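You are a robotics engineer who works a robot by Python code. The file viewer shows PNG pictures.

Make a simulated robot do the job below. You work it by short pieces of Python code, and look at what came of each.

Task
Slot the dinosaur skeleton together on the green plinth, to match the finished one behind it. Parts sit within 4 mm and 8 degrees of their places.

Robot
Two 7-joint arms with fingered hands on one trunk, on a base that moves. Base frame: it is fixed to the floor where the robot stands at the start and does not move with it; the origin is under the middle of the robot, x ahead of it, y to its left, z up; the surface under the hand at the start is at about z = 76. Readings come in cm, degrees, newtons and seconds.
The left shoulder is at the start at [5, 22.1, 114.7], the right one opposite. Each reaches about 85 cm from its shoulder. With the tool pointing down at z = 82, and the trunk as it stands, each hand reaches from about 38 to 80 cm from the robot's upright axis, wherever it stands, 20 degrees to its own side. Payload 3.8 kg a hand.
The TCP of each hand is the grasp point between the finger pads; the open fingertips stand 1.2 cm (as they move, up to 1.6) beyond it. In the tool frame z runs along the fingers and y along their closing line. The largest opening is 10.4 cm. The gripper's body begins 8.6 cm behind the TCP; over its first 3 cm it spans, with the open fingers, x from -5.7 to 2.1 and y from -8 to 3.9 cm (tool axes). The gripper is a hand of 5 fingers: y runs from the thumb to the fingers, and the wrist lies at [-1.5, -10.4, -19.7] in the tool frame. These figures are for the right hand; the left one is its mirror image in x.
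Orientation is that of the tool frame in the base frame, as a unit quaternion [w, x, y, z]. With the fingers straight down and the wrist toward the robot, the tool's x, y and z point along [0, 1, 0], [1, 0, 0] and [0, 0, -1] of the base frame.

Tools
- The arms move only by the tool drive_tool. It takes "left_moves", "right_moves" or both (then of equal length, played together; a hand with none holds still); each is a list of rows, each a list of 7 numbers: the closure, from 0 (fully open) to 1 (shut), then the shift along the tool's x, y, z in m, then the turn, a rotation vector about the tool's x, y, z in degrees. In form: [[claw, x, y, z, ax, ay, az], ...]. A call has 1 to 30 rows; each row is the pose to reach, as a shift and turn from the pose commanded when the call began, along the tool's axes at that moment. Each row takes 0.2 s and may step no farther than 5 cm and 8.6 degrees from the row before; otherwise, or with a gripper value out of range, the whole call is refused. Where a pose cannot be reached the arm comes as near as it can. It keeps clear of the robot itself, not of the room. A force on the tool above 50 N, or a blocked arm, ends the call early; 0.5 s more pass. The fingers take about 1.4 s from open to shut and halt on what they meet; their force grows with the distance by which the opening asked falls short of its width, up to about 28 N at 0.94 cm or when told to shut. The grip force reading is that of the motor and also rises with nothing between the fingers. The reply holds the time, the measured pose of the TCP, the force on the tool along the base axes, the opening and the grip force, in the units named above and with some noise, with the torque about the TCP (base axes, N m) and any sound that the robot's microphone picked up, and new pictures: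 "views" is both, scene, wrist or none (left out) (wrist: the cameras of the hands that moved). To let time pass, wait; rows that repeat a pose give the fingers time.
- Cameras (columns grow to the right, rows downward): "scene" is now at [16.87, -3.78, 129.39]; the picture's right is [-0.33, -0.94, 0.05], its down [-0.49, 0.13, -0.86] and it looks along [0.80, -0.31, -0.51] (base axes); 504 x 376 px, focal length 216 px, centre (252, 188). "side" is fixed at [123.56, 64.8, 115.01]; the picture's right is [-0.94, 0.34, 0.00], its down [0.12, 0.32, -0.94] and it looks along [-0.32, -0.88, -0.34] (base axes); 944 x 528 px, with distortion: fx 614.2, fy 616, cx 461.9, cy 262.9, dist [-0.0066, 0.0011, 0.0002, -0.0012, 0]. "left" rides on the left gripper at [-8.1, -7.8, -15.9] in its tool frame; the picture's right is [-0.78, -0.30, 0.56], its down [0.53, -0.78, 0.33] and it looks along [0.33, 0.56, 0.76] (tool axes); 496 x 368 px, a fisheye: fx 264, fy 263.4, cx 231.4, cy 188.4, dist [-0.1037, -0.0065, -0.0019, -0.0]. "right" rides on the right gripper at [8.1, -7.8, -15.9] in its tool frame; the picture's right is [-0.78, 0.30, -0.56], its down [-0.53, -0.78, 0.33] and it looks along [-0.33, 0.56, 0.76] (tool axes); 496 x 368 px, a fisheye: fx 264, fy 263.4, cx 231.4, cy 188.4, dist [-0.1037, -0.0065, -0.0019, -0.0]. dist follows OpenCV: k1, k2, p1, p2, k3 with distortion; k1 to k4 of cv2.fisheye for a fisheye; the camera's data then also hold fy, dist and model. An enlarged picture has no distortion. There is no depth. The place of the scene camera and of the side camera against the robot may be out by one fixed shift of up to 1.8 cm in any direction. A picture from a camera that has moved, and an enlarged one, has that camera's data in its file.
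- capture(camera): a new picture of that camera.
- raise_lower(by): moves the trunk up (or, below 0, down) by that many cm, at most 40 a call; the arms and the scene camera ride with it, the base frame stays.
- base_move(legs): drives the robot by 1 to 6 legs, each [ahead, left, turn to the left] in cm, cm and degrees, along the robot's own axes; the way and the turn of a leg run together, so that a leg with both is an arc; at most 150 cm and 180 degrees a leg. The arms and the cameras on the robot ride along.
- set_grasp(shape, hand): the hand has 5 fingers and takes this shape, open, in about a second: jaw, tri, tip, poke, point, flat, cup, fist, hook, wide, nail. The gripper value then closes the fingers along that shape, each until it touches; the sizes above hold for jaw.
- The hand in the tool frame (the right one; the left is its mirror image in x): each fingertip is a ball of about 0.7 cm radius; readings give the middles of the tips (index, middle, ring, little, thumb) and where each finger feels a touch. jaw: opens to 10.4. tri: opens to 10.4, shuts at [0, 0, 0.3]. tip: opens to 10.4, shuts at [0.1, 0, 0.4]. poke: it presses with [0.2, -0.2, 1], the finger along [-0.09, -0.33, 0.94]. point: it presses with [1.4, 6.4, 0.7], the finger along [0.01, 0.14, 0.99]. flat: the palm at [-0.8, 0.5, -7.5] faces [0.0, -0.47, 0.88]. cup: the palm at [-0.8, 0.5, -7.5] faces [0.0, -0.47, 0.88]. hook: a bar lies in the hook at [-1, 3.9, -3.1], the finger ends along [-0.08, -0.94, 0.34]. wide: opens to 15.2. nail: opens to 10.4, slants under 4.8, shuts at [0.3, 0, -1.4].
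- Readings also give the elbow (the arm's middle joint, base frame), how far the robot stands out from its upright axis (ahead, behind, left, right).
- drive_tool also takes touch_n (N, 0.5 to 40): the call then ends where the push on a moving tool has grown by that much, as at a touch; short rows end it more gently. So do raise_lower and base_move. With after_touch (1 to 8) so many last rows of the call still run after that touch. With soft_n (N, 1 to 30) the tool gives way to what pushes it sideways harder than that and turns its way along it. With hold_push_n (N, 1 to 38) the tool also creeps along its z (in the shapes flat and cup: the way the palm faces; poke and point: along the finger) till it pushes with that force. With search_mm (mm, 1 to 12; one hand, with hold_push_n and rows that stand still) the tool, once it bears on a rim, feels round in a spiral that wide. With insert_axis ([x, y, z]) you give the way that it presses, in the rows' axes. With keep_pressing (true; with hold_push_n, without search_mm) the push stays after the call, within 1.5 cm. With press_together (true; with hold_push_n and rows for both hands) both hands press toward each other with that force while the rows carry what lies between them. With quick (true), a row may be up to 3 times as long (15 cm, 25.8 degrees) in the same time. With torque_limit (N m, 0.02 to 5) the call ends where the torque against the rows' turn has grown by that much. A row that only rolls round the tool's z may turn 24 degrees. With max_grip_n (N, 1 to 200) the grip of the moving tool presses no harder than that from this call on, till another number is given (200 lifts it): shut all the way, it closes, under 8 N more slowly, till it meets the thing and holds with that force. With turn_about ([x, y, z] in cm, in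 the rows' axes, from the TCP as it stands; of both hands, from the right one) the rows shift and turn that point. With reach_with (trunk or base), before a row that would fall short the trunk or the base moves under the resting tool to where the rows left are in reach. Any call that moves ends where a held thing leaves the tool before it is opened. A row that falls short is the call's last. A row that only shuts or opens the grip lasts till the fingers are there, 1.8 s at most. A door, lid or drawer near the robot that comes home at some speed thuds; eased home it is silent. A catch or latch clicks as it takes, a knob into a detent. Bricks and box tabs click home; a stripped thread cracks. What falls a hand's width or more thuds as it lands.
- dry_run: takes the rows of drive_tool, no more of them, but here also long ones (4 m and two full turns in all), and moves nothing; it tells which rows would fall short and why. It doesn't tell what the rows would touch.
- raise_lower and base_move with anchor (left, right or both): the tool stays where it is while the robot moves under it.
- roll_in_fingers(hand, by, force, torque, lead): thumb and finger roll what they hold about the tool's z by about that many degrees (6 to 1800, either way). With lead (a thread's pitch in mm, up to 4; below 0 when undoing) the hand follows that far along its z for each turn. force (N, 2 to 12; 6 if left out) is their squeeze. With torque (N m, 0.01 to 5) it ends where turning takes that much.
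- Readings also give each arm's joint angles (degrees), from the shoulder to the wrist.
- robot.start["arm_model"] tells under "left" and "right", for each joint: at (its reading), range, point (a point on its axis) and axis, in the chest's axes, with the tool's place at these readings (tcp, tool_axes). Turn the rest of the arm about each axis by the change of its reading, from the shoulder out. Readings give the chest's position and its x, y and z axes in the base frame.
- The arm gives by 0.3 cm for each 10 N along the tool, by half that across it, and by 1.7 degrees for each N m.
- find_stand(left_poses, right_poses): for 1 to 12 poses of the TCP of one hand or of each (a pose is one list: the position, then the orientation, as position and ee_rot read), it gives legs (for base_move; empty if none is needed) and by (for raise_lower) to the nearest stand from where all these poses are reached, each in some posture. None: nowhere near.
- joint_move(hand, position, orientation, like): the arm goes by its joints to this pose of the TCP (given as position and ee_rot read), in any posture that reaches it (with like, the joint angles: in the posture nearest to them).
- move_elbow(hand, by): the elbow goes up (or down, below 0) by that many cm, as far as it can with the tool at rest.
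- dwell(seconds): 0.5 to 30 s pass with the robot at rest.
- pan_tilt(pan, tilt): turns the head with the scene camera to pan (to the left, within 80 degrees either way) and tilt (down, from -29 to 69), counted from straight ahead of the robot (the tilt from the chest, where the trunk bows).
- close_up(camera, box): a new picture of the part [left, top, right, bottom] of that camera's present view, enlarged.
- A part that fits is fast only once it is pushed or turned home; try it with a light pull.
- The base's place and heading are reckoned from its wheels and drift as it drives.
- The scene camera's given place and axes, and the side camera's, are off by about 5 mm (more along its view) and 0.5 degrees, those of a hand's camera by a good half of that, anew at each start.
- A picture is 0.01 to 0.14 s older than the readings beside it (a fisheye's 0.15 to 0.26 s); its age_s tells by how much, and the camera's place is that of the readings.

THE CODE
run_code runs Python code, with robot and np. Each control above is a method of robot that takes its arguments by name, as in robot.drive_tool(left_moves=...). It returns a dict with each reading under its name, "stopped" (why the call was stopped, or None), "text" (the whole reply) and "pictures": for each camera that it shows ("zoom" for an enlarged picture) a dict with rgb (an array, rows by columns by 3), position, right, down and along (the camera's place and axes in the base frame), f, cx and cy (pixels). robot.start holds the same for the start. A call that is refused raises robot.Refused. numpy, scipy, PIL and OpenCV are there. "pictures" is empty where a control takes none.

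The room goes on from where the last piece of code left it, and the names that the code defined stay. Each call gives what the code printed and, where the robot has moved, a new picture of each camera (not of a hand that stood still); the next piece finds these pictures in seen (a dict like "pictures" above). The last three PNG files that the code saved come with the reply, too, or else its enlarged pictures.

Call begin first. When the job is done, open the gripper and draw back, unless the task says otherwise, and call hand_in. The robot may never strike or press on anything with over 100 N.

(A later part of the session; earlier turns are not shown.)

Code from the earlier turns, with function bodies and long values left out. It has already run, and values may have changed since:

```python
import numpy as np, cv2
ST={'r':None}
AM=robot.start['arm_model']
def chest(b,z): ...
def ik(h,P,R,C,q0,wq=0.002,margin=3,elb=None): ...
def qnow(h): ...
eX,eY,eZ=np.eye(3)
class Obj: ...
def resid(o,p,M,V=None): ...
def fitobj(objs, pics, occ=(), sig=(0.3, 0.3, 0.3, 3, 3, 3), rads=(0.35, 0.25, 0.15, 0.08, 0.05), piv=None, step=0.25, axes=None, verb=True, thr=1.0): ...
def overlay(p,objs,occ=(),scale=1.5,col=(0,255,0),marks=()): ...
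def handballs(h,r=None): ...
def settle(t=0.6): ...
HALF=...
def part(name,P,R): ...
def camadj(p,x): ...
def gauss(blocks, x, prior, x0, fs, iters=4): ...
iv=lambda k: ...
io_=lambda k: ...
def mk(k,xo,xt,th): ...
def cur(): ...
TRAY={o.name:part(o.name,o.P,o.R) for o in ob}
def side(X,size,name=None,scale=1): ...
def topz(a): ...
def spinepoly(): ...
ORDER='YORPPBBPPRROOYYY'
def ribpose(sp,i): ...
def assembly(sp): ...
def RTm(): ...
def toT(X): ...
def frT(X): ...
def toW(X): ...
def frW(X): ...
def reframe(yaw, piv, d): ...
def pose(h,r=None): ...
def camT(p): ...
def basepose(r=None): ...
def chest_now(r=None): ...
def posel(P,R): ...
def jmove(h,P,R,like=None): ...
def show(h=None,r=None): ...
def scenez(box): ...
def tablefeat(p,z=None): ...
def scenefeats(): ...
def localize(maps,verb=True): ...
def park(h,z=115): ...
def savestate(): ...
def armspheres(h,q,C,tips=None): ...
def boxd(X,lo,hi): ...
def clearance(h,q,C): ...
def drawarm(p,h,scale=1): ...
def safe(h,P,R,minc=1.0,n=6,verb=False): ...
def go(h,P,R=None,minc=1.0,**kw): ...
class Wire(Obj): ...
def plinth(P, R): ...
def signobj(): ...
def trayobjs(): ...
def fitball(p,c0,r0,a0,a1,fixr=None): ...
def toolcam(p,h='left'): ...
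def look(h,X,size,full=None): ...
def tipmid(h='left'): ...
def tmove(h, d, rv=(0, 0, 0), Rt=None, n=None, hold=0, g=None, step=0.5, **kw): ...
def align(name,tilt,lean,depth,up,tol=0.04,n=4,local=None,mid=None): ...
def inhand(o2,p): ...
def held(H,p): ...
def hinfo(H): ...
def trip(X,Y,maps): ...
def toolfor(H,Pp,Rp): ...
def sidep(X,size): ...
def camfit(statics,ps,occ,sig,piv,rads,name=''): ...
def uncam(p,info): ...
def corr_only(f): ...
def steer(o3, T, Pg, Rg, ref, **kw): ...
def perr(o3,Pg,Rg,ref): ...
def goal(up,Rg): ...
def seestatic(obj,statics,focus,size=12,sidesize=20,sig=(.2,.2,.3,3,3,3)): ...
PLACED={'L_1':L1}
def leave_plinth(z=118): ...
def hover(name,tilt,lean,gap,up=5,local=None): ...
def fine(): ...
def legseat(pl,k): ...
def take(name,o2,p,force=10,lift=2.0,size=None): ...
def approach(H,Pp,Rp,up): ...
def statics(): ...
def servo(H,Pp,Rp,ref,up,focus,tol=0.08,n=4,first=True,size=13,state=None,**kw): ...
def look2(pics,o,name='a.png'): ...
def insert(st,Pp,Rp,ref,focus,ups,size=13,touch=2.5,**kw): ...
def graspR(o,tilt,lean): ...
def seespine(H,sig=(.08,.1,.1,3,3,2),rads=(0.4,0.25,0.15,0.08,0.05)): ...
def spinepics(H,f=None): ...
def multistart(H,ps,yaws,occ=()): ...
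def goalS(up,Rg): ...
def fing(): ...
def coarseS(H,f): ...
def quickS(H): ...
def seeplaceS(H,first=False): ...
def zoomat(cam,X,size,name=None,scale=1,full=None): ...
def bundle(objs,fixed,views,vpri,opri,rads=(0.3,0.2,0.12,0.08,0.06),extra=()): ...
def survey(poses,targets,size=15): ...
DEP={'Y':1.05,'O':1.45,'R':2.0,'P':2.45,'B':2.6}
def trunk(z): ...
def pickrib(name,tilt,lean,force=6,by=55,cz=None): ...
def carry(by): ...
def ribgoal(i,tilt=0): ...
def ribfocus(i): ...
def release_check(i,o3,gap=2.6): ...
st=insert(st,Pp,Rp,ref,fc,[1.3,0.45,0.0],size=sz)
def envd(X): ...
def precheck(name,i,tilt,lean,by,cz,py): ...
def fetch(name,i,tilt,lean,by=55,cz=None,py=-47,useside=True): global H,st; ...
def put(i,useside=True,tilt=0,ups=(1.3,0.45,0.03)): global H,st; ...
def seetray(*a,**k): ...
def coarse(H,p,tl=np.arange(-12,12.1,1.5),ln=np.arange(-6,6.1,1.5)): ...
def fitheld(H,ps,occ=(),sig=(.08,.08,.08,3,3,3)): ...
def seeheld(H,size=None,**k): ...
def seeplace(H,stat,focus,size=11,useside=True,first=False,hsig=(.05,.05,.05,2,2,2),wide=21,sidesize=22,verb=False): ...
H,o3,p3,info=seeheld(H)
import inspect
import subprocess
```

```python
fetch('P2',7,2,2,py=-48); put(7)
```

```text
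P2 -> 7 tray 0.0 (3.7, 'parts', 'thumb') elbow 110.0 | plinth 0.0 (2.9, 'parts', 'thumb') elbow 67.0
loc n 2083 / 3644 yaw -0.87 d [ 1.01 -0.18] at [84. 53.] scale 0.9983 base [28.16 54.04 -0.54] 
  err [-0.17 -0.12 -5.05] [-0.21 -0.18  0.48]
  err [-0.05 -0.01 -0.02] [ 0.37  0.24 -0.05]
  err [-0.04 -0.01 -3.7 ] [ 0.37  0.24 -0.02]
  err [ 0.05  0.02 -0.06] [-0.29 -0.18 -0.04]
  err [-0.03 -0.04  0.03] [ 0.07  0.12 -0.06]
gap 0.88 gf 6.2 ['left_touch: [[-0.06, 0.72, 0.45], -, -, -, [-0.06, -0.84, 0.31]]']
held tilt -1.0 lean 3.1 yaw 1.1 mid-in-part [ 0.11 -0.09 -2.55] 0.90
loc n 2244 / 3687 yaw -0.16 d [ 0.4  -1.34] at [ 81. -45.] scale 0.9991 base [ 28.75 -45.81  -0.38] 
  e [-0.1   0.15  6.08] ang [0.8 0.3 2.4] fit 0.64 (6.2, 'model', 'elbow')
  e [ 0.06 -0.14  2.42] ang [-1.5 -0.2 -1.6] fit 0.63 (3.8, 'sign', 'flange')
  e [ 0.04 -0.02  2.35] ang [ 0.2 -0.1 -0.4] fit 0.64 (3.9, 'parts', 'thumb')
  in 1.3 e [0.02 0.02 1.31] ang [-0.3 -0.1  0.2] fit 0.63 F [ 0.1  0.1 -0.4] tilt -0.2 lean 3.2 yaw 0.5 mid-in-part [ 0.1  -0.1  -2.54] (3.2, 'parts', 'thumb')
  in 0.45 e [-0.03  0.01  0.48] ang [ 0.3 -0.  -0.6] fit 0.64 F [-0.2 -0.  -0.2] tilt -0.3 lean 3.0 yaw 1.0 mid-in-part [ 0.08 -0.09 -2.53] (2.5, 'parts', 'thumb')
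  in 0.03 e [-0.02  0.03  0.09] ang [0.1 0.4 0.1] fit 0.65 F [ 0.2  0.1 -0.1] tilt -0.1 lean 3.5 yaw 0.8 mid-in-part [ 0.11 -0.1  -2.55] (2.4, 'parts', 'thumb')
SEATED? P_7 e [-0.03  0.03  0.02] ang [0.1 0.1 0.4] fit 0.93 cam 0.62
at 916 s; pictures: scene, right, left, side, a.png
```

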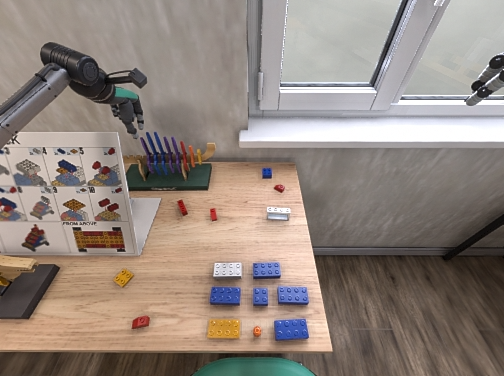

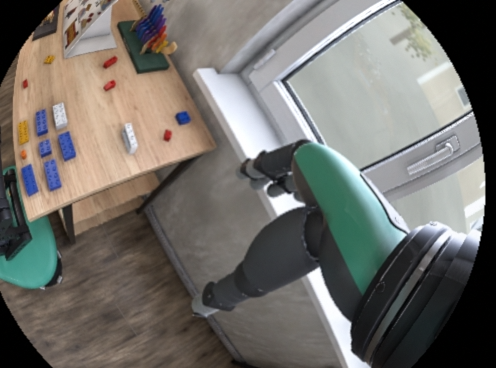

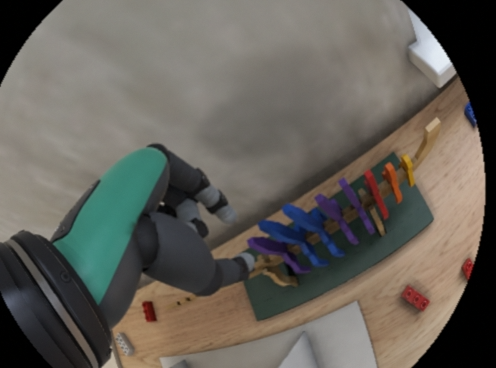

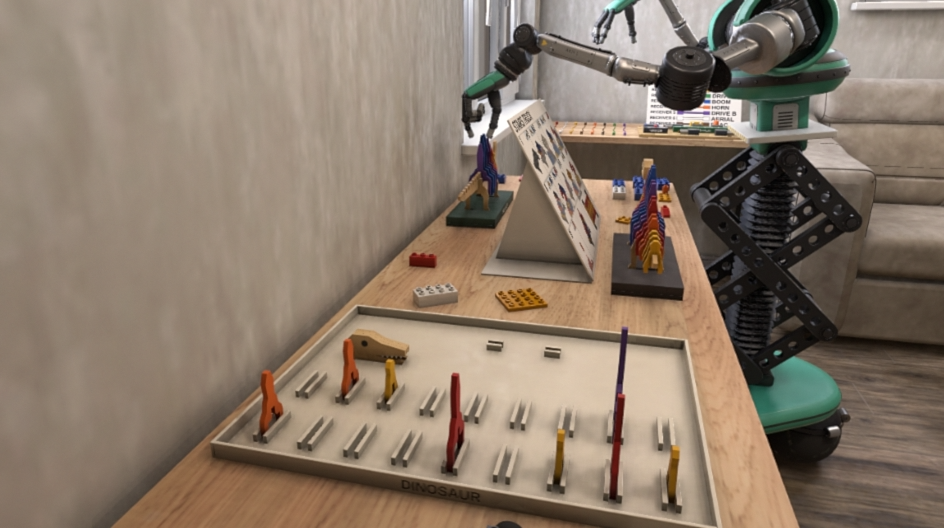

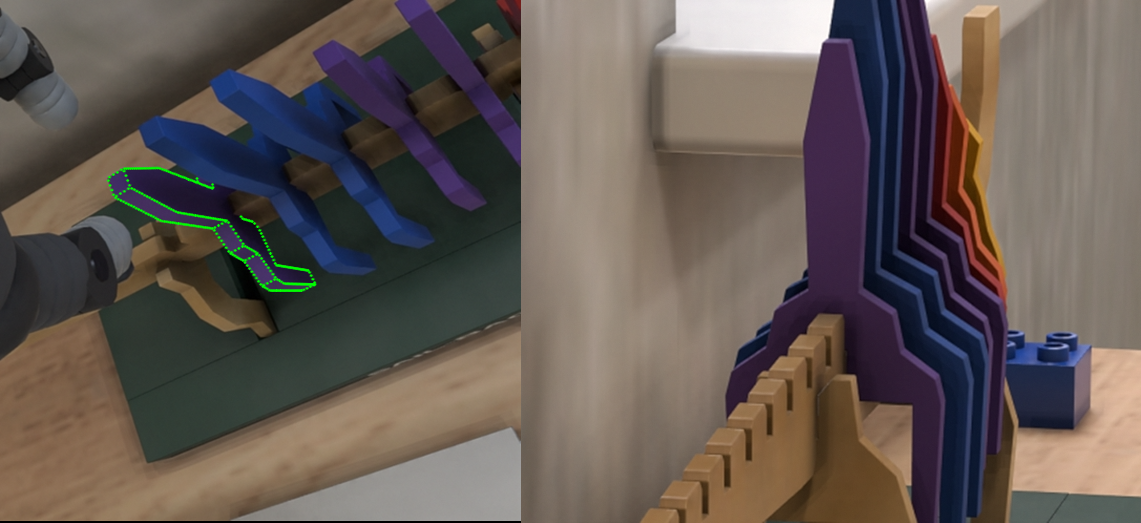

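```python
print({k:o.P.round(2) for k,o in PLACED.items() if k[0]=='L'})
fetch('P1',8,2,2,py=-47); put(8)
```

```text
{'L_1': array([ 95.58, -11.75,  85.98]), 'L_0': array([ 95.5 , -24.78,  86.01])}
P1 -> 8 tray 0.0 (3.7, 'parts', 'thumb') elbow 121.0 | plinth 0.0 (2.9, 'sign', 'flange') elbow 66.0
loc n 1859 / 3747 yaw -0.87 d [ 0.78 -0.16] at [84. 65.] scale 0.9990 base [27.21 54.33 -0.1 ] 
  err [-0.07 -0.09 -4.92] [ 0.03 -0.3   0.09]
  err [ 0.05  0.02 -0.03] [-0.03  0.12 -0.43]
  err [ 0.06  0.02 -3.7 ] [-0.03  0.12 -0.4 ]
  err [-0.04 -0.   -0.05] [0.03 0.11 0.15]
gap 1.0 gf 6.4 ['left_touch: [[-0.1, 0.64, 0.37], -, -, -, [-0.02, -0.8, 0.37]]']
held tilt -1.2 lean 2.3 yaw 0.4 mid-in-part [ 0.05 -0.13 -2.45] 0.90
loc n 2233 / 3752 yaw 0.08 d [ 0.13 -0.78] at [ 82. -45.] scale 1.0003 base [ 27.96 -46.13  -0.58] 
  e [-0.18 -0.12  6.03] ang [-1.4  0.5 -0. ] fit 0.61 (5.8, 'model', 'elbow')
  e [0.   0.07 2.39] ang [ 0.2  0.3 -0.2] fit 0.62 (4.3, 'sign', 'flange')
  in 1.3 e [-0.02 -0.02  1.34] ang [-0.2 -0.2  0.2] fit 0.64 F [-0.1 -0.2  0.1] tilt -0.1 lean 2.9 yaw 0.4 mid-in-part [ 0.1  -0.18 -2.41] (3.5, 'sign', 'flange')
  in 0.45 e [-0.01  0.02  0.49] ang [ 0.3 -0.2 -0.4] fit 0.65 F [-0.2  0.3 -0.2] tilt -0.2 lean 3.0 yaw 0.5 mid-in-part [ 0.1  -0.17 -2.42] (3.2, 'sign', 'flange')
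  in 0.03 e [-0.01 -0.01  0.04] ang [0.1 0.5 0.1] fit 0.64 F [0.  0.5 0.3] tilt -0.5 lean 3.2 yaw 0.5 mid-in-part [ 0.09 -0.17 -2.43] (2.8, 'sign', 'flange')
SEATED? P_8 e [-0.02 -0.01  0.02] ang [ 0.1  0.1 -0.3] fit 0.90 cam 0.64
at 976 s; pictures: scene, right, left, side, a.png
```

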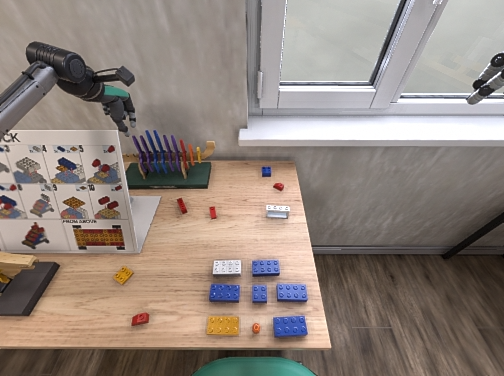

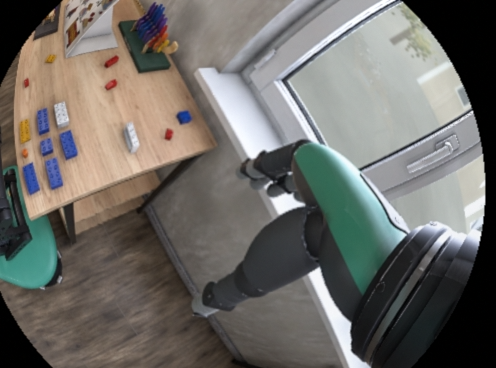

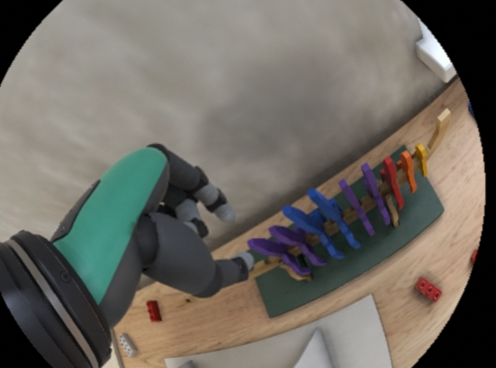

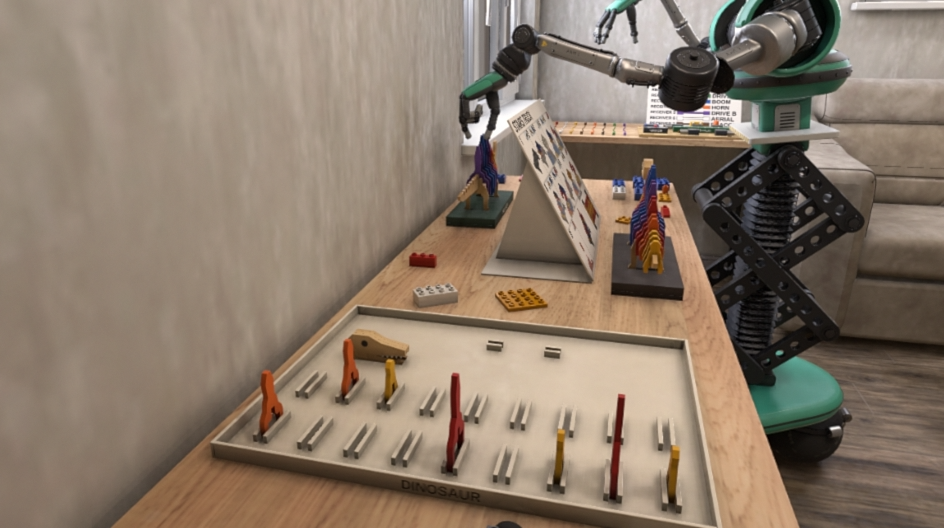

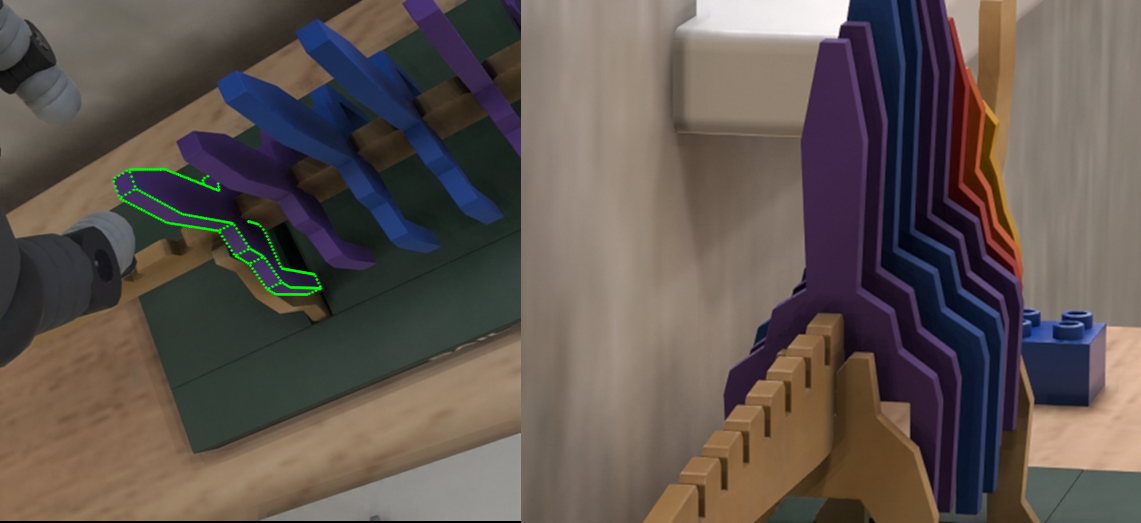

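```python
for nm,i in (('R3',9),('R1',10)):
    for lean in (0,3,6):
        for py in (-44,-47,-50):
            print(lean,py,end=' '); precheck(nm,i,2,lean,58,None,py)
```

```text
0 -44 R3 -> 9 tray 0.0 (4.1, 'parts', 'thumb') elbow 80.0 | plinth 0.0 (2.2, 'sign', 'flange') elbow 66.0
0 -47 R3 -> 9 tray 0.0 (4.1, 'parts', 'thumb') elbow 80.0 | plinth 0.0 (2.2, 'sign', 'flange') elbow 63.0
0 -50 R3 -> 9 tray 0.0 (4.1, 'parts', 'thumb') elbow 80.0 | plinth 0.0 (2.2, 'sign', 'flange') elbow 59.0
3 -44 R3 -> 9 tray 0.0 (4.1, 'parts', 'thumb') elbow 83.0 | plinth 0.0 (2.3, 'sign', 'flange') elbow 67.0
3 -47 R3 -> 9 tray 0.0 (4.1, 'parts', 'thumb') elbow 83.0 | plinth 0.0 (2.3, 'sign', 'flange') elbow 64.0
3 -50 R3 -> 9 tray 0.0 (4.1, 'parts', 'thumb') elbow 83.0 | plinth 0.0 (2.3, 'sign', 'flange') elbow 60.0
6 -44 R3 -> 9 tray 0.0 (4.1, 'parts', 'thumb') elbow 87.0 | plinth 0.0 (2.3, 'sign', 'flange') elbow 68.0
6 -47 R3 -> 9 tray 0.0 (4.1, 'parts', 'thumb') elbow 87.0 | plinth 0.0 (2.3, 'sign', 'flange') elbow 65.0
6 -50 R3 -> 9 tray 0.0 (4.1, 'parts', 'thumb') elbow 87.0 | plinth 0.0 (2.3, 'sign', 'flange') elbow 61.0
0 -44 R1 -> 10 tray 0.0 (4.1, 'parts', 'thumb') elbow 117.0 | plinth 0.0 (2.2, 'sign', 'flange') elbow 63.0
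0 -47 R1 -> 10 tray 0.0 (4.1, 'parts', 'thumb') elbow 117.0 | plinth 0.0 (2.2, 'sign', 'flange') elbow 60.0
0 -50 R1 -> 10 tray 0.0 (4.1, 'parts', 'thumb') elbow 117.0 | plinth 0.0 (2.2, 'sign', 'flange') elbow 55.0
3 -44 R1 -> 10 tray 0.0 (4.1, 'parts', 'thumb') elbow 119.0 | plinth 0.0 (2.2, 'sign', 'flange') elbow 65.0
3 -47 R1 -> 10 tray 0.0 (4.1, 'parts', 'thumb') elbow 119.0 | plinth 0.0 (2.2, 'sign', 'flange') elbow 61.0
3 -50 R1 -> 10 tray 0.0 (4.1, 'parts', 'thumb') elbow 119.0 | plinth 0.0 (2.2, 'sign', 'flange') elbow 57.0
6 -44 R1 -> 10 tray 0.0 (4.1, 'parts', 'thumb') elbow 122.0 | plinth 0.0 (2.0, 'sign', 'cam') elbow 66.0
6 -47 R1 -> 10 tray 0.0 (4.1, 'parts', 'thumb') elbow 122.0 | plinth 0.0 (2.0, 'sign', 'cam') elbow 62.0
6 -50 R1 -> 10 tray 0.0 (4.1, 'parts', 'thumb') elbow 122.0 | plinth 0.0 (2.0, 'sign', 'cam') elbow 58.0
at 976 s; pictures: none, as the robot has not moved
```

```python
def finalclear(H,Pp,Rp,up):
    P,R=toolfor(H,Pp+eZ*up,Rp); Pt,Rt=toolcam(st[2][0]) if False else (None,None)
    q,e=ik('left',P,R,chest_now(),qnow('left')); return e,clearance('left',q,chest_now())
def put(i,useside=True,tilt=0,ups=(1.3,0.45,0.03),minc=0.7,go_on=False):
    global H,st
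    Pp,Rp,ref=ribgoal(i,tilt); fc,sz=ribfocus(i)
    e,c=finalclear(H,Pp,Rp,ups[-1]); print('final pose',round(e,2),c,hinfo(H))
    if not go_on: approach(H,Pp,Rp,5.5)
    st=servo(H,Pp,Rp,ref,2.4,fc,size=sz,tol=0.1,n=5,useside=useside,first=not go_on); H,o3,pics,T,fr=st; e,a=perr(o3,Pp,Rp,ref)
    if np.abs(e[:2]).max()>0.16 or abs(a[1])>1.5: look2(pics,o3); print('NOT ALIGNED'); return
    ek,c=finalclear(H,Pp,Rp,ups[-1]); print('final pose',round(ek,2),c,hinfo(H))
    if c[0]<minc or ek>0.2: look2(pics,o3); print('TOO CLOSE'); return
    st=insert(st,Pp,Rp,ref,fc,ups,size=sz,useside=useside); H,o3,pics,T,fr=st; e,a=perr(o3,Pp,Rp,ref)
    if e[2]<ups[-1]+0.3 and np.abs(e[:2]).max()<0.2: return release_check(i,o3)
    look2(pics,o3); print('NOT HOME')
fetch('R3',9,2,2,by=58,py=-46); put(9,tilt=1)
```

```text
R3 -> 9 tray 0.0 (4.1, 'parts', 'thumb') elbow 82.0 | plinth 0.0 (2.3, 'sign', 'flange') elbow 65.0
loc n 1759 / 3724 yaw -0.82 d [0.82 0.28] at [85. 70.] scale 0.9988 base [26.07 56.41  0.84] 
  err [ 0.17  0.1  -4.98] [-0.09 -0.03  0.22]
  err [-0.03 -0.02  0.03] [ 0.08 -0.08  0.32]
  err [ 0.01 -0.06 -3.27] [ 0.08 -0.08  0.25]
  err [-0.08  0.06  0.02] [ 0.01 -0.18 -0.16]
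  err [-0.04 -0.06 -0.04] [ 0.01  0.43 -0.17]
  err [-0.01  0.01  0.03] [-0.07 -0.13  0.36]
gap 0.93 gf 5.8 ['left_touch: [[-0.14, 0.81, 0.39], -, -, -, [-0.05, -0.75, 0.3]]']
held tilt -0.2 lean 2.3 yaw 1.3 mid-in-part [-0.03 -0.02 -2.11] 0.85
loc n 2246 / 3647 yaw -0.17 d [ 0.23 -2.09] at [ 81. -45.] scale 0.9999 base [ 26.94 -44.09  -0.79] 
final pose 0.0 (2.5, 'sign', 'flange') tilt -0.2 lean 2.3 yaw 1.3 mid-in-part [-0.03 -0.02 -2.11]
  e [-0.11  0.29  5.92] ang [ 2.6 -0.1  2.5] fit 0.65 (5.7, 'sign', 'flange')
  e [-0.05  0.03  2.43] ang [-0.9  0.4 -3.6] fit 0.64 (2.9, 'sign', 'flange')
  e [-0.08 -0.03  2.51] ang [-0.2  0.2  2.6] fit 0.63 (3.2, 'sign', 'flange')
  e [-0.    0.01  2.34] ang [0.1 0.1 0.2] fit 0.65 (3.2, 'sign', 'flange')
final pose 0.0 (2.0, 'sign', 'flange') tilt -2.0 lean 2.6 yaw -0.5 mid-in-part [-0.04  0.01 -2.05]
  in 1.3 e [-0.01  0.07  1.31] ang [-0.5 -0.4 -1.6] fit 0.64 F [-0.4  0.1  0.2] tilt -1.4 lean 2.6 yaw 1.3 mid-in-part [-0.06 -0.   -2.07] (2.6, 'sign', 'flange')
  in 0.45 e [-0.02  0.01  0.51] ang [ 0.   0.2 -0.1] fit 0.65 F [ 0.1  0.2 -0.3] tilt -1.4 lean 2.7 yaw 1.4 mid-in-part [-0.06 -0.   -2.07] (2.3, 'sign', 'flange')
  in 0.03 e [-0.    0.    0.05] ang [-0.   0.2 -0.1] fit 0.63 F [0.  0.  0.4] tilt -1.4 lean 3.2 yaw 1.4 mid-in-part [-0.06  0.01 -2.09] (1.9, 'sign', 'flange')
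SEATED? R_9 e [-0.01  0.    0.03] ang [ 0.1 -0.   0.4] fit 0.82 cam 0.64
at 1042 s; pictures: scene, right, left, side, a.png
```

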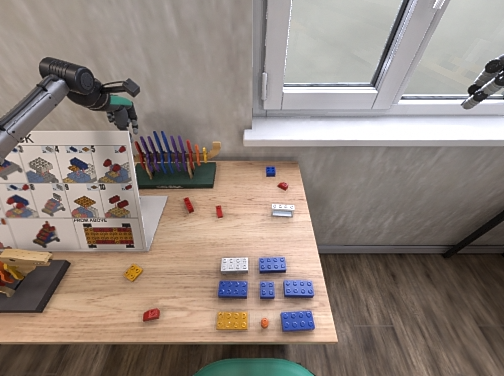

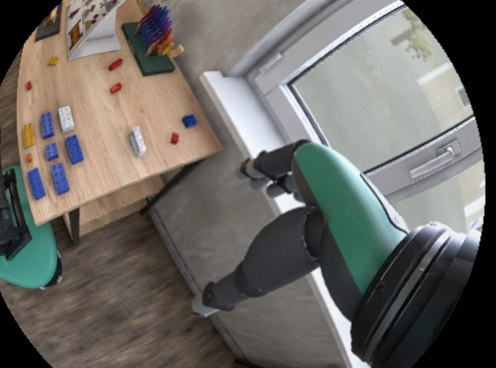

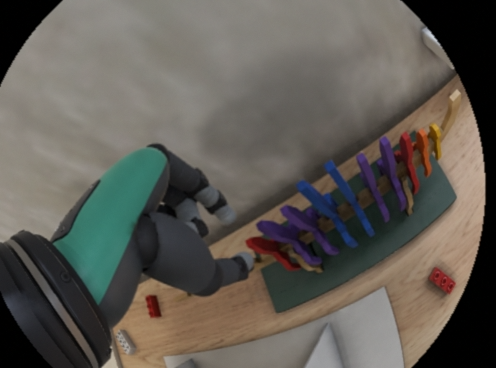

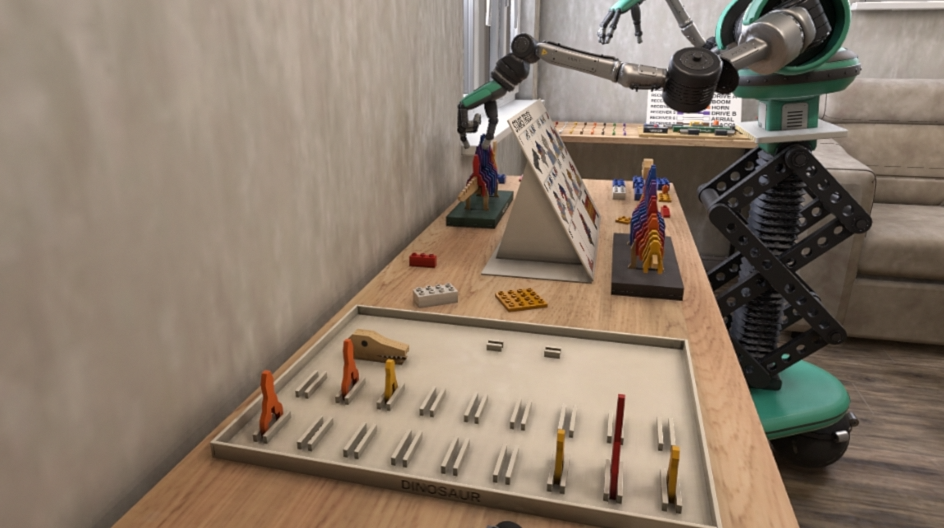

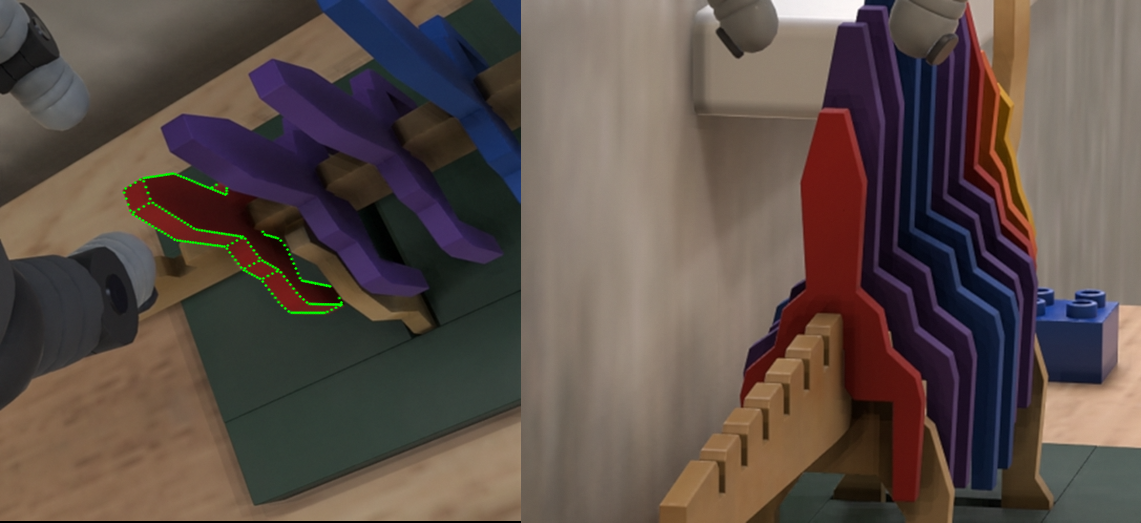

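```python
fetch('R1',10,2,2,by=58,py=-45); put(10,tilt=1.5)
```

```text
R1 -> 10 tray 0.0 (4.1, 'parts', 'thumb') elbow 119.0 | plinth 0.0 (2.2, 'sign', 'flange') elbow 63.0
loc n 1804 / 3615 yaw -0.92 d [1.54 0.27] at [84. 68.] scale 0.9994 base [27.49 56.52 -0.16] 
  err [-0.12 -0.01 -5.03] [ 0.21 -0.05 -0.37]
  err [0.01 0.   0.05] [-0.21 -0.01  0.17]
  err [ 0.02 -0.   -3.18] [-0.21 -0.01  0.22]
  err [-0.01  0.03 -0.05] [ 0.22 -0.07 -0.36]
gap 1.03 gf 5.8 ['left_touch: [[-0.14, 0.62, 0.41], -, -, -, [-0.1, -0.85, 0.19]]']
held tilt 0.1 lean 3.1 yaw 3.0 mid-in-part [ 0.05 -0.17 -1.99] 0.83
loc n 2118 / 3677 yaw -0.15 d [ 0.07 -1.05] at [ 82. -45.] scale 0.9998 base [ 28.71 -43.11   0.09] 
final pose 0.0 (3.0, 'sign', 'flange') tilt 0.1 lean 3.1 yaw 3.0 mid-in-part [ 0.05 -0.17 -1.99]
  e [-0.06  0.46  6.06] ang [1.2 0.1 1.4] fit 0.66 (6.1, 'sign', 'flange')
  e [-0.04  0.03  2.42] ang [ 0.2 -0.2 -0.4] fit 0.64 (3.9, 'sign', 'flange')
final pose 0.0 (2.6, 'sign', 'flange') tilt -1.0 lean 2.9 yaw 2.0 mid-in-part [ 0.07 -0.18 -1.99]
  in 1.3 e [-0.02  0.08  1.35] ang [-0.3 -0.1  0. ] fit 0.64 F [ 0.3  0.1 -0.1] tilt -1.0 lean 3.0 yaw 2.1 mid-in-part [ 0.07 -0.18 -2.01] (3.0, 'sign', 'flange')
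  in 0.45 e [ 0.01 -0.03  0.47] ang [-0.1  0.6 -0.1] fit 0.67 F [ 0.2  0.2 -0.2] tilt -1.2 lean 3.7 yaw 2.2 mid-in-part [ 0.06 -0.17 -2.01] (2.5, 'sign', 'flange')
  in 0.03 e [-0.01  0.01  0.03] ang [-0.4 -0.1 -0.2] fit 0.67 F [-0.1 -0.2  0.4] tilt -0.4 lean 3.5 yaw 2.4 mid-in-part [ 0.06 -0.17 -2.02] (2.4, 'sign', 'flange')
SEATED? R_10 e [-0.01  0.01  0.01] ang [0.2 0.1 0.5] fit 0.85 cam 0.64
at 1101 s; pictures: scene, right, left, side, a.png
```

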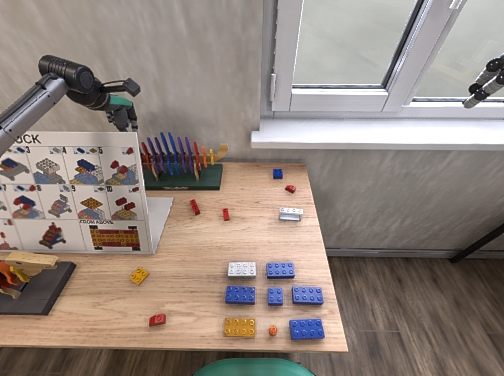

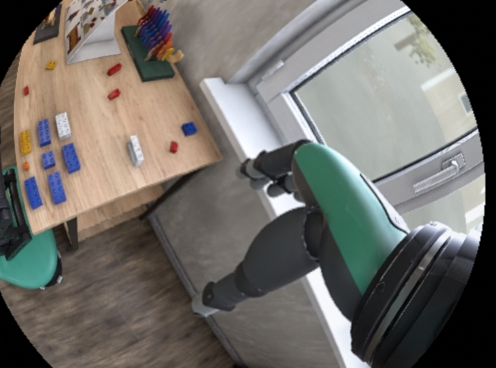

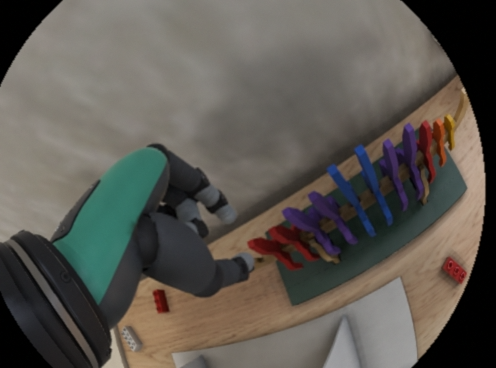

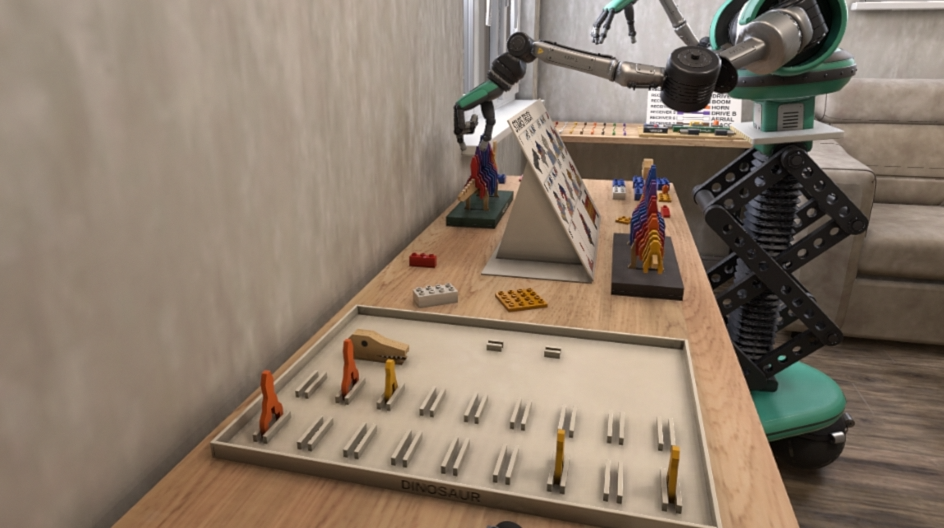

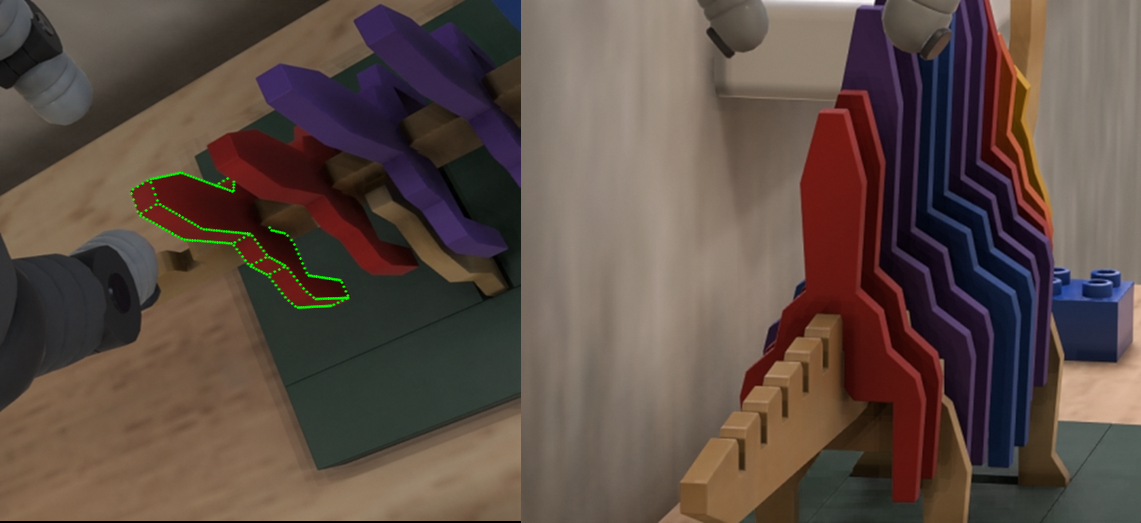

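```python
for nm,i,by in (('O1',11,50),('O3',12,55)):
    for lean in (2,5,8):
        for cz in (110,106,102):
            print(lean,cz,end=' '); precheck(nm,i,1,lean,by,cz,-42)
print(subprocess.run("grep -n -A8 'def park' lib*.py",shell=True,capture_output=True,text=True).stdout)
```

```text
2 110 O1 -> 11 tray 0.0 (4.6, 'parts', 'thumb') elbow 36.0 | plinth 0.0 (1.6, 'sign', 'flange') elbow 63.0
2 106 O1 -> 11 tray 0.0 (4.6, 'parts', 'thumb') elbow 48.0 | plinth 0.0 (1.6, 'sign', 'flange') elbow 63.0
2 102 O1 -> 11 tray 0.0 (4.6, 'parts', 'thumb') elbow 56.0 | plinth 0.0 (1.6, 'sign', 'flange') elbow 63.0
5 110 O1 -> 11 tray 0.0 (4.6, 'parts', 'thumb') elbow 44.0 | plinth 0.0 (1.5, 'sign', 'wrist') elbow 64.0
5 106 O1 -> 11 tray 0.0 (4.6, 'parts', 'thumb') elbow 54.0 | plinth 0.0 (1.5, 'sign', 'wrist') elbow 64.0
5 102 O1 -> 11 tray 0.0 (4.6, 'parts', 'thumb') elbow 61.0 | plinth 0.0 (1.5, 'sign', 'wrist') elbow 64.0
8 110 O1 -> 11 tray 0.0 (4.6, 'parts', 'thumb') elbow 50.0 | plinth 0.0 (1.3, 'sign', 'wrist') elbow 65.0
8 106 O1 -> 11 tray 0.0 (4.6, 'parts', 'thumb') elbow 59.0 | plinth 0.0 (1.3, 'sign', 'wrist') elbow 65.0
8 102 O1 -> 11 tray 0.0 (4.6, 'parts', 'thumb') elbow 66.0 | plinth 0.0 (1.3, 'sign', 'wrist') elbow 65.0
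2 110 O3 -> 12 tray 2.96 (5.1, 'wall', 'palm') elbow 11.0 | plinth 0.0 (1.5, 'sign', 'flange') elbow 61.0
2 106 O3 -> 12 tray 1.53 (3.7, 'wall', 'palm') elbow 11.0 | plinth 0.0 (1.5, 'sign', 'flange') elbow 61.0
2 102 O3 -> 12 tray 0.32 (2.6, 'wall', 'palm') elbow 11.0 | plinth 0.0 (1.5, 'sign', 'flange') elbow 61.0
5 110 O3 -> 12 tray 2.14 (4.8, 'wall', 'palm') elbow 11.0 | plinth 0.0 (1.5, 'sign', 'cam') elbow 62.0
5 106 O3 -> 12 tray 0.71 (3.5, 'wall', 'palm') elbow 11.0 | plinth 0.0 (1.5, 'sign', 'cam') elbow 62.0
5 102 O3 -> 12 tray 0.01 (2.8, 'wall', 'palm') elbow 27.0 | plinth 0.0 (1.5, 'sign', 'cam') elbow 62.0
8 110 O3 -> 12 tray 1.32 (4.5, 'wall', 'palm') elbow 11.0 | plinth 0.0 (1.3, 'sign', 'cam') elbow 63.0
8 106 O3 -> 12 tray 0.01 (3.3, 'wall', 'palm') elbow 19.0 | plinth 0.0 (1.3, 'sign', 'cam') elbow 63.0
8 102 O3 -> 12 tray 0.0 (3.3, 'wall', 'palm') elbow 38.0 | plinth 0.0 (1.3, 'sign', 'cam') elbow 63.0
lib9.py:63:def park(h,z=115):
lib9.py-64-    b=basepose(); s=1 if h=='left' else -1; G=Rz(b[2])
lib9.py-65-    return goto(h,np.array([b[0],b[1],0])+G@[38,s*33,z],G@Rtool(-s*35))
at 1101 s; pictures: none, as the robot has not moved
```

```python
print(pose('right')[0],ST['r']['chest position'],ST['r'].get('right_elbow'))
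for by in (50,53,55,58):
    for cz in (110,106,102):
        print(by,cz,clearance('right',qnow('right'),chest((28,by,0),cz)),end=' | '); precheck('O3',12,1,8,by,cz,-42)
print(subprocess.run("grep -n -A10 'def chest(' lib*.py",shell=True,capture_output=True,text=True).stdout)
print([ (k,ST['r'][k]) for k in ST['r'] if 'chest' in k or 'stand' in k or 'out' in k])
```

```text
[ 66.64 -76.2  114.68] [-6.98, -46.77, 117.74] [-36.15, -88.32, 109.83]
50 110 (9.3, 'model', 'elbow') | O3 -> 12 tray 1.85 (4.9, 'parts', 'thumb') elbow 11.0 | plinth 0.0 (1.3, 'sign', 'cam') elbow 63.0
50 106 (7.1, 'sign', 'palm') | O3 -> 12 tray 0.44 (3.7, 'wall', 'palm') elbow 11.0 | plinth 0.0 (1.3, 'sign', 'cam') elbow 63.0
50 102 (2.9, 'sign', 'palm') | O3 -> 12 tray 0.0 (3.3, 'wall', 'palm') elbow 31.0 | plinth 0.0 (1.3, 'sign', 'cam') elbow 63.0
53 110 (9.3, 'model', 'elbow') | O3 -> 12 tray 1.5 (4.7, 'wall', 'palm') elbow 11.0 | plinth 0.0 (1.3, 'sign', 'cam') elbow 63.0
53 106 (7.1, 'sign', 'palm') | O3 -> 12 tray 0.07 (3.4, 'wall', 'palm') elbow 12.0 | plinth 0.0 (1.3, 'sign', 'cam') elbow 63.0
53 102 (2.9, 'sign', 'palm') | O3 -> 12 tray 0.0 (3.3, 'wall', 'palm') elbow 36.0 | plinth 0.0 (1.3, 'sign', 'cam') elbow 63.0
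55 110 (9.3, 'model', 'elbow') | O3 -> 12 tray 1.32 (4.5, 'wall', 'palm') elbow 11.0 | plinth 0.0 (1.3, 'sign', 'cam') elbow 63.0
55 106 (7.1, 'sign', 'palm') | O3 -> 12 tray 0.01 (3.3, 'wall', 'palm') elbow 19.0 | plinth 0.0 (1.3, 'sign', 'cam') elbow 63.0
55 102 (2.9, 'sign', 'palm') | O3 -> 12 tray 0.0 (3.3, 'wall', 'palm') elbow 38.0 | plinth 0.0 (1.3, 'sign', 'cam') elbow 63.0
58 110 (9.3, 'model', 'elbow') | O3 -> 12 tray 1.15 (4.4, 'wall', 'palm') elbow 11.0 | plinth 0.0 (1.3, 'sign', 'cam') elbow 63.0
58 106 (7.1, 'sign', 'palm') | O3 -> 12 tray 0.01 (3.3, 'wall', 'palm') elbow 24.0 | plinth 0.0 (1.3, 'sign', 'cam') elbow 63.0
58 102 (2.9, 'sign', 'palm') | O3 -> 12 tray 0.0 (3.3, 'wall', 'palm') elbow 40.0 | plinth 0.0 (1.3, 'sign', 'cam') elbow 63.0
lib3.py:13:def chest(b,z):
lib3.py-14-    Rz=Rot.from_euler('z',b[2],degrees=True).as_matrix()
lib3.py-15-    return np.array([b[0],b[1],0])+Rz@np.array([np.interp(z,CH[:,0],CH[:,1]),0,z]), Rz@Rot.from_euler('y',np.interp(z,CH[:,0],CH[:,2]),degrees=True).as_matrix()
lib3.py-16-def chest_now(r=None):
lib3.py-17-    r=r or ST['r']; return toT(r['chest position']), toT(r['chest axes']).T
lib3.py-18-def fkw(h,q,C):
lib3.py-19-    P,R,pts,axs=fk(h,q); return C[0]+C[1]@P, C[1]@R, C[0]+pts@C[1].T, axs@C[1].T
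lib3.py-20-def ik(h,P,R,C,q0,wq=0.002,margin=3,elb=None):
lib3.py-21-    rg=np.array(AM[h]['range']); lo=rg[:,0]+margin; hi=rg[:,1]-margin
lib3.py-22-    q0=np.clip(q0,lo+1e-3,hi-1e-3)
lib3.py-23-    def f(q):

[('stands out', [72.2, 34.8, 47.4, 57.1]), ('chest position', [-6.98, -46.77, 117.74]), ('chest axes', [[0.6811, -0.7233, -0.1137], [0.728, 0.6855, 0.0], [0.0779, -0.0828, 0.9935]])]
at 1101 s; pictures: none, as the robot has not moved
```

```python
park('right',121); print(pose('right')[0],clearance('right',qnow('right'),chest((28,53,0),102)))
fetch('O1',11,1,3,by=53,cz=106,py=-43)
for t in (0,2,3.5): print(t,finalclear(H,*ribgoal(11,t)[:2],0.03))
```

```text
[ 66.89 -75.98 121.17] (4.3, 'model', 'elbow')
O1 -> 11 tray 0.0 (4.6, 'parts', 'thumb') elbow 51.0 | plinth 0.0 (1.6, 'sign', 'flange') elbow 63.0
loc n 1383 / 3486 yaw -0.90 d [1.2  0.12] at [85. 71.] scale 0.9985 base [26.82 51.47  0.69] 
check [ 92.45  64.95 101.  ] ik 3.12 (11.1, 'wall', 'palm') [-60. 147.  90.  59. 128. -82. -65.]
Traceback (most recent call last):
  File "code88", line 2, in <module>
    fetch('O1',11,1,3,by=53,cz=106,py=-43)
    ~~~~~^^^^^^^^^^^^^^^^^^^^^^^^^^^^^^^^^
  File "code69", line 17, in fetch
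    leave_plinth(); H=pickrib(name,tilt,lean,by=by,cz=cz); carry(py); savestate()
                      ~~~~~~~^^^^^^^^^^^^^^^^^^^^^^^^^^^^
  File "code67", line 9, in pickrib
    hover(name,tilt,lean,2.7,up=6)
    ~~~~~^^^^^^^^^^^^^^^^^^^^^^^^^
  File "code53", line 10, in hover
    go('left',[min(X[0],74),X[1]+6,110],Rtool(-65,3,lean/2),g=1-gap/10.4); go('left',[X[0]-1,X[1],101],R); go('left',X+[0,0,up],R); settle()
                                                                           ~~^^^^^^^^^^^^^^^^^^^^^^^^^^^^
RuntimeError: unsafe move
at 1119 s; pictures: scene, right, left, side, 1774_zoom.png, 1775_zoom.png, 1776_zoom.png
```

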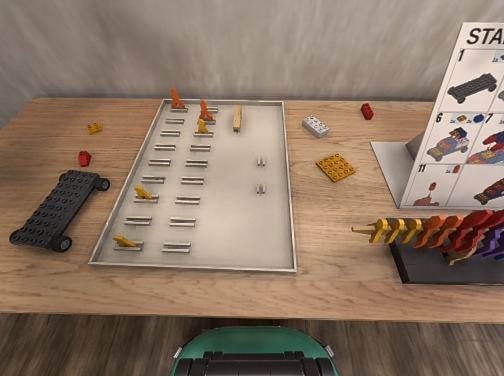

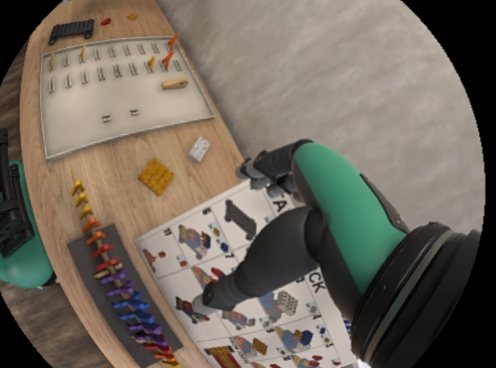

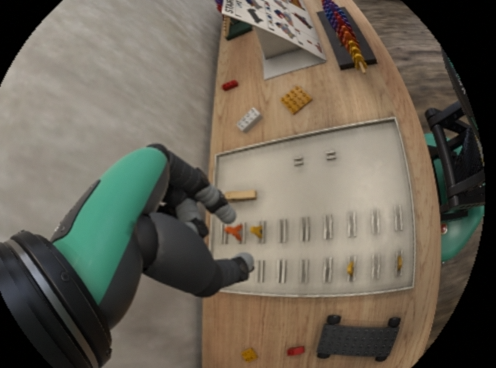

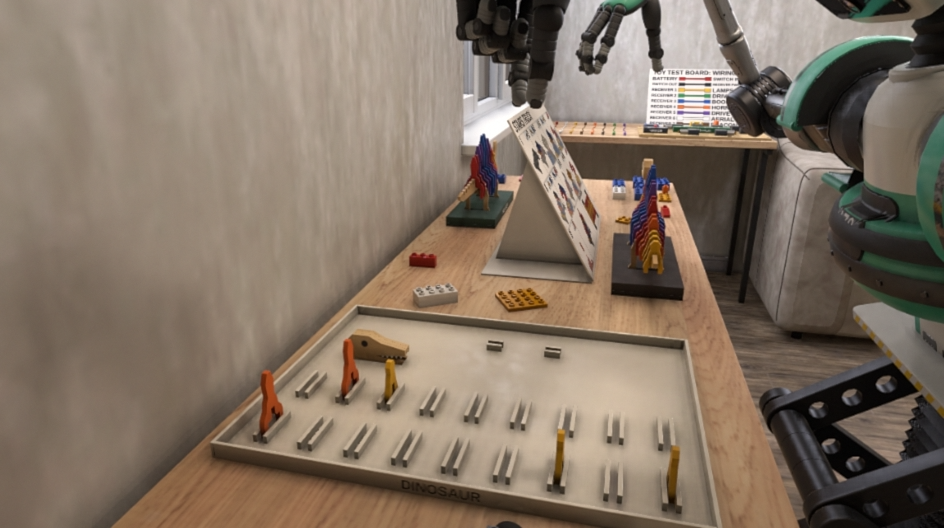

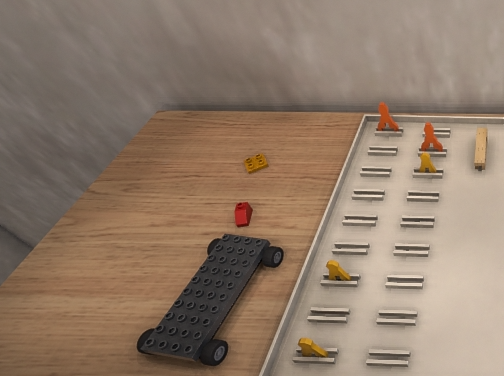

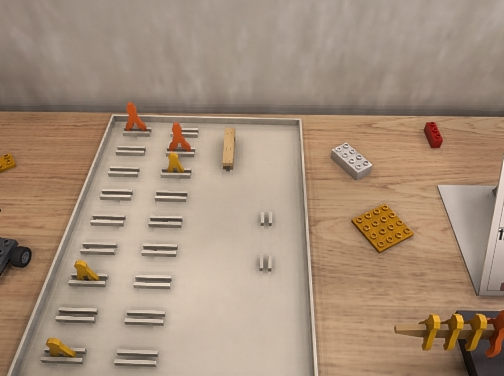

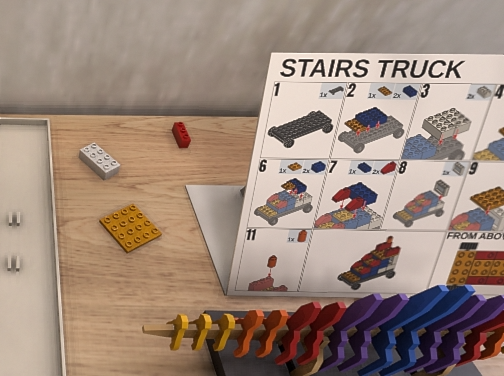

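```python
print(pose('left')[0],qnow('left').round(),ST['r']['chest position'])
o=TRAY['O1']; R=graspR(o,1,3); X=o.P; print(X)
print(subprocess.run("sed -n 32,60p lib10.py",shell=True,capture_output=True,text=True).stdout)
q=qnow('left')
for P in ([80,66,98],[86,66,94],[X[0]-1,X[1],X[2]+8],X+[0,0,6],X+[0,0,1],X-[0,0,1.2],X+[0,0,5],[X[0]-3,X[1],X[2]+9]):
    q,e=ik('left',np.array(P,float),R,chest_now(),q); print(np.round(P,1),round(e,2),q.round(),clearance('left',q,chest_now()))
print(np.array(AM['left']['range']))
fine()
```

```text
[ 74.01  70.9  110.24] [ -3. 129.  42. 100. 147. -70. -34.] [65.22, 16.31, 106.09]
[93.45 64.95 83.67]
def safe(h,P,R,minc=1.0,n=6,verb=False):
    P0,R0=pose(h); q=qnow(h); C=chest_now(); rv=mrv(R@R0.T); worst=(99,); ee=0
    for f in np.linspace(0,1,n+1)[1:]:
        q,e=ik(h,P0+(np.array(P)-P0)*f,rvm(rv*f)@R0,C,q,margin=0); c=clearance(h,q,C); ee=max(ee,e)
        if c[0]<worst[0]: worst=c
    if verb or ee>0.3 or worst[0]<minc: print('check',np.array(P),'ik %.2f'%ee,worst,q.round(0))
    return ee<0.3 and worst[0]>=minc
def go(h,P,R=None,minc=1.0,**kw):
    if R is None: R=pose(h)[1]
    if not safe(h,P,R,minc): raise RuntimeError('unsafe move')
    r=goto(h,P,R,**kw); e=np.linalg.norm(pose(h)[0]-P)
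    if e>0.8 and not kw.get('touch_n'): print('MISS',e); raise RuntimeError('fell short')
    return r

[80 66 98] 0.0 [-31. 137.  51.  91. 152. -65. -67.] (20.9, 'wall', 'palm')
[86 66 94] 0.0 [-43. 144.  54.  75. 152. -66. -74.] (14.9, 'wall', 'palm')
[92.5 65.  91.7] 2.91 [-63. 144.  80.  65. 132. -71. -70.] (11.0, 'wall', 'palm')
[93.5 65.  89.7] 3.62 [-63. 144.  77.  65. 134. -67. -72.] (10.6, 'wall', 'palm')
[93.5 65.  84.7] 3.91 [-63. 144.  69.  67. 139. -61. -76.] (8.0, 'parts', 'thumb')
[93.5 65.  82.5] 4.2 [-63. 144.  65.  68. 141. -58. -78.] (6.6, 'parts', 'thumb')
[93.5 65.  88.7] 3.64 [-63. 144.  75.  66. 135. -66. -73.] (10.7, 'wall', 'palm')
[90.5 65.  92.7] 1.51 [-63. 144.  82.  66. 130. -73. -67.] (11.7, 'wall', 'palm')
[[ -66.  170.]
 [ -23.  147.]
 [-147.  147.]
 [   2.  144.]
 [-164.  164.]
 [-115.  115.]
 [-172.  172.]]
at 1119 s; pictures: z.png
```

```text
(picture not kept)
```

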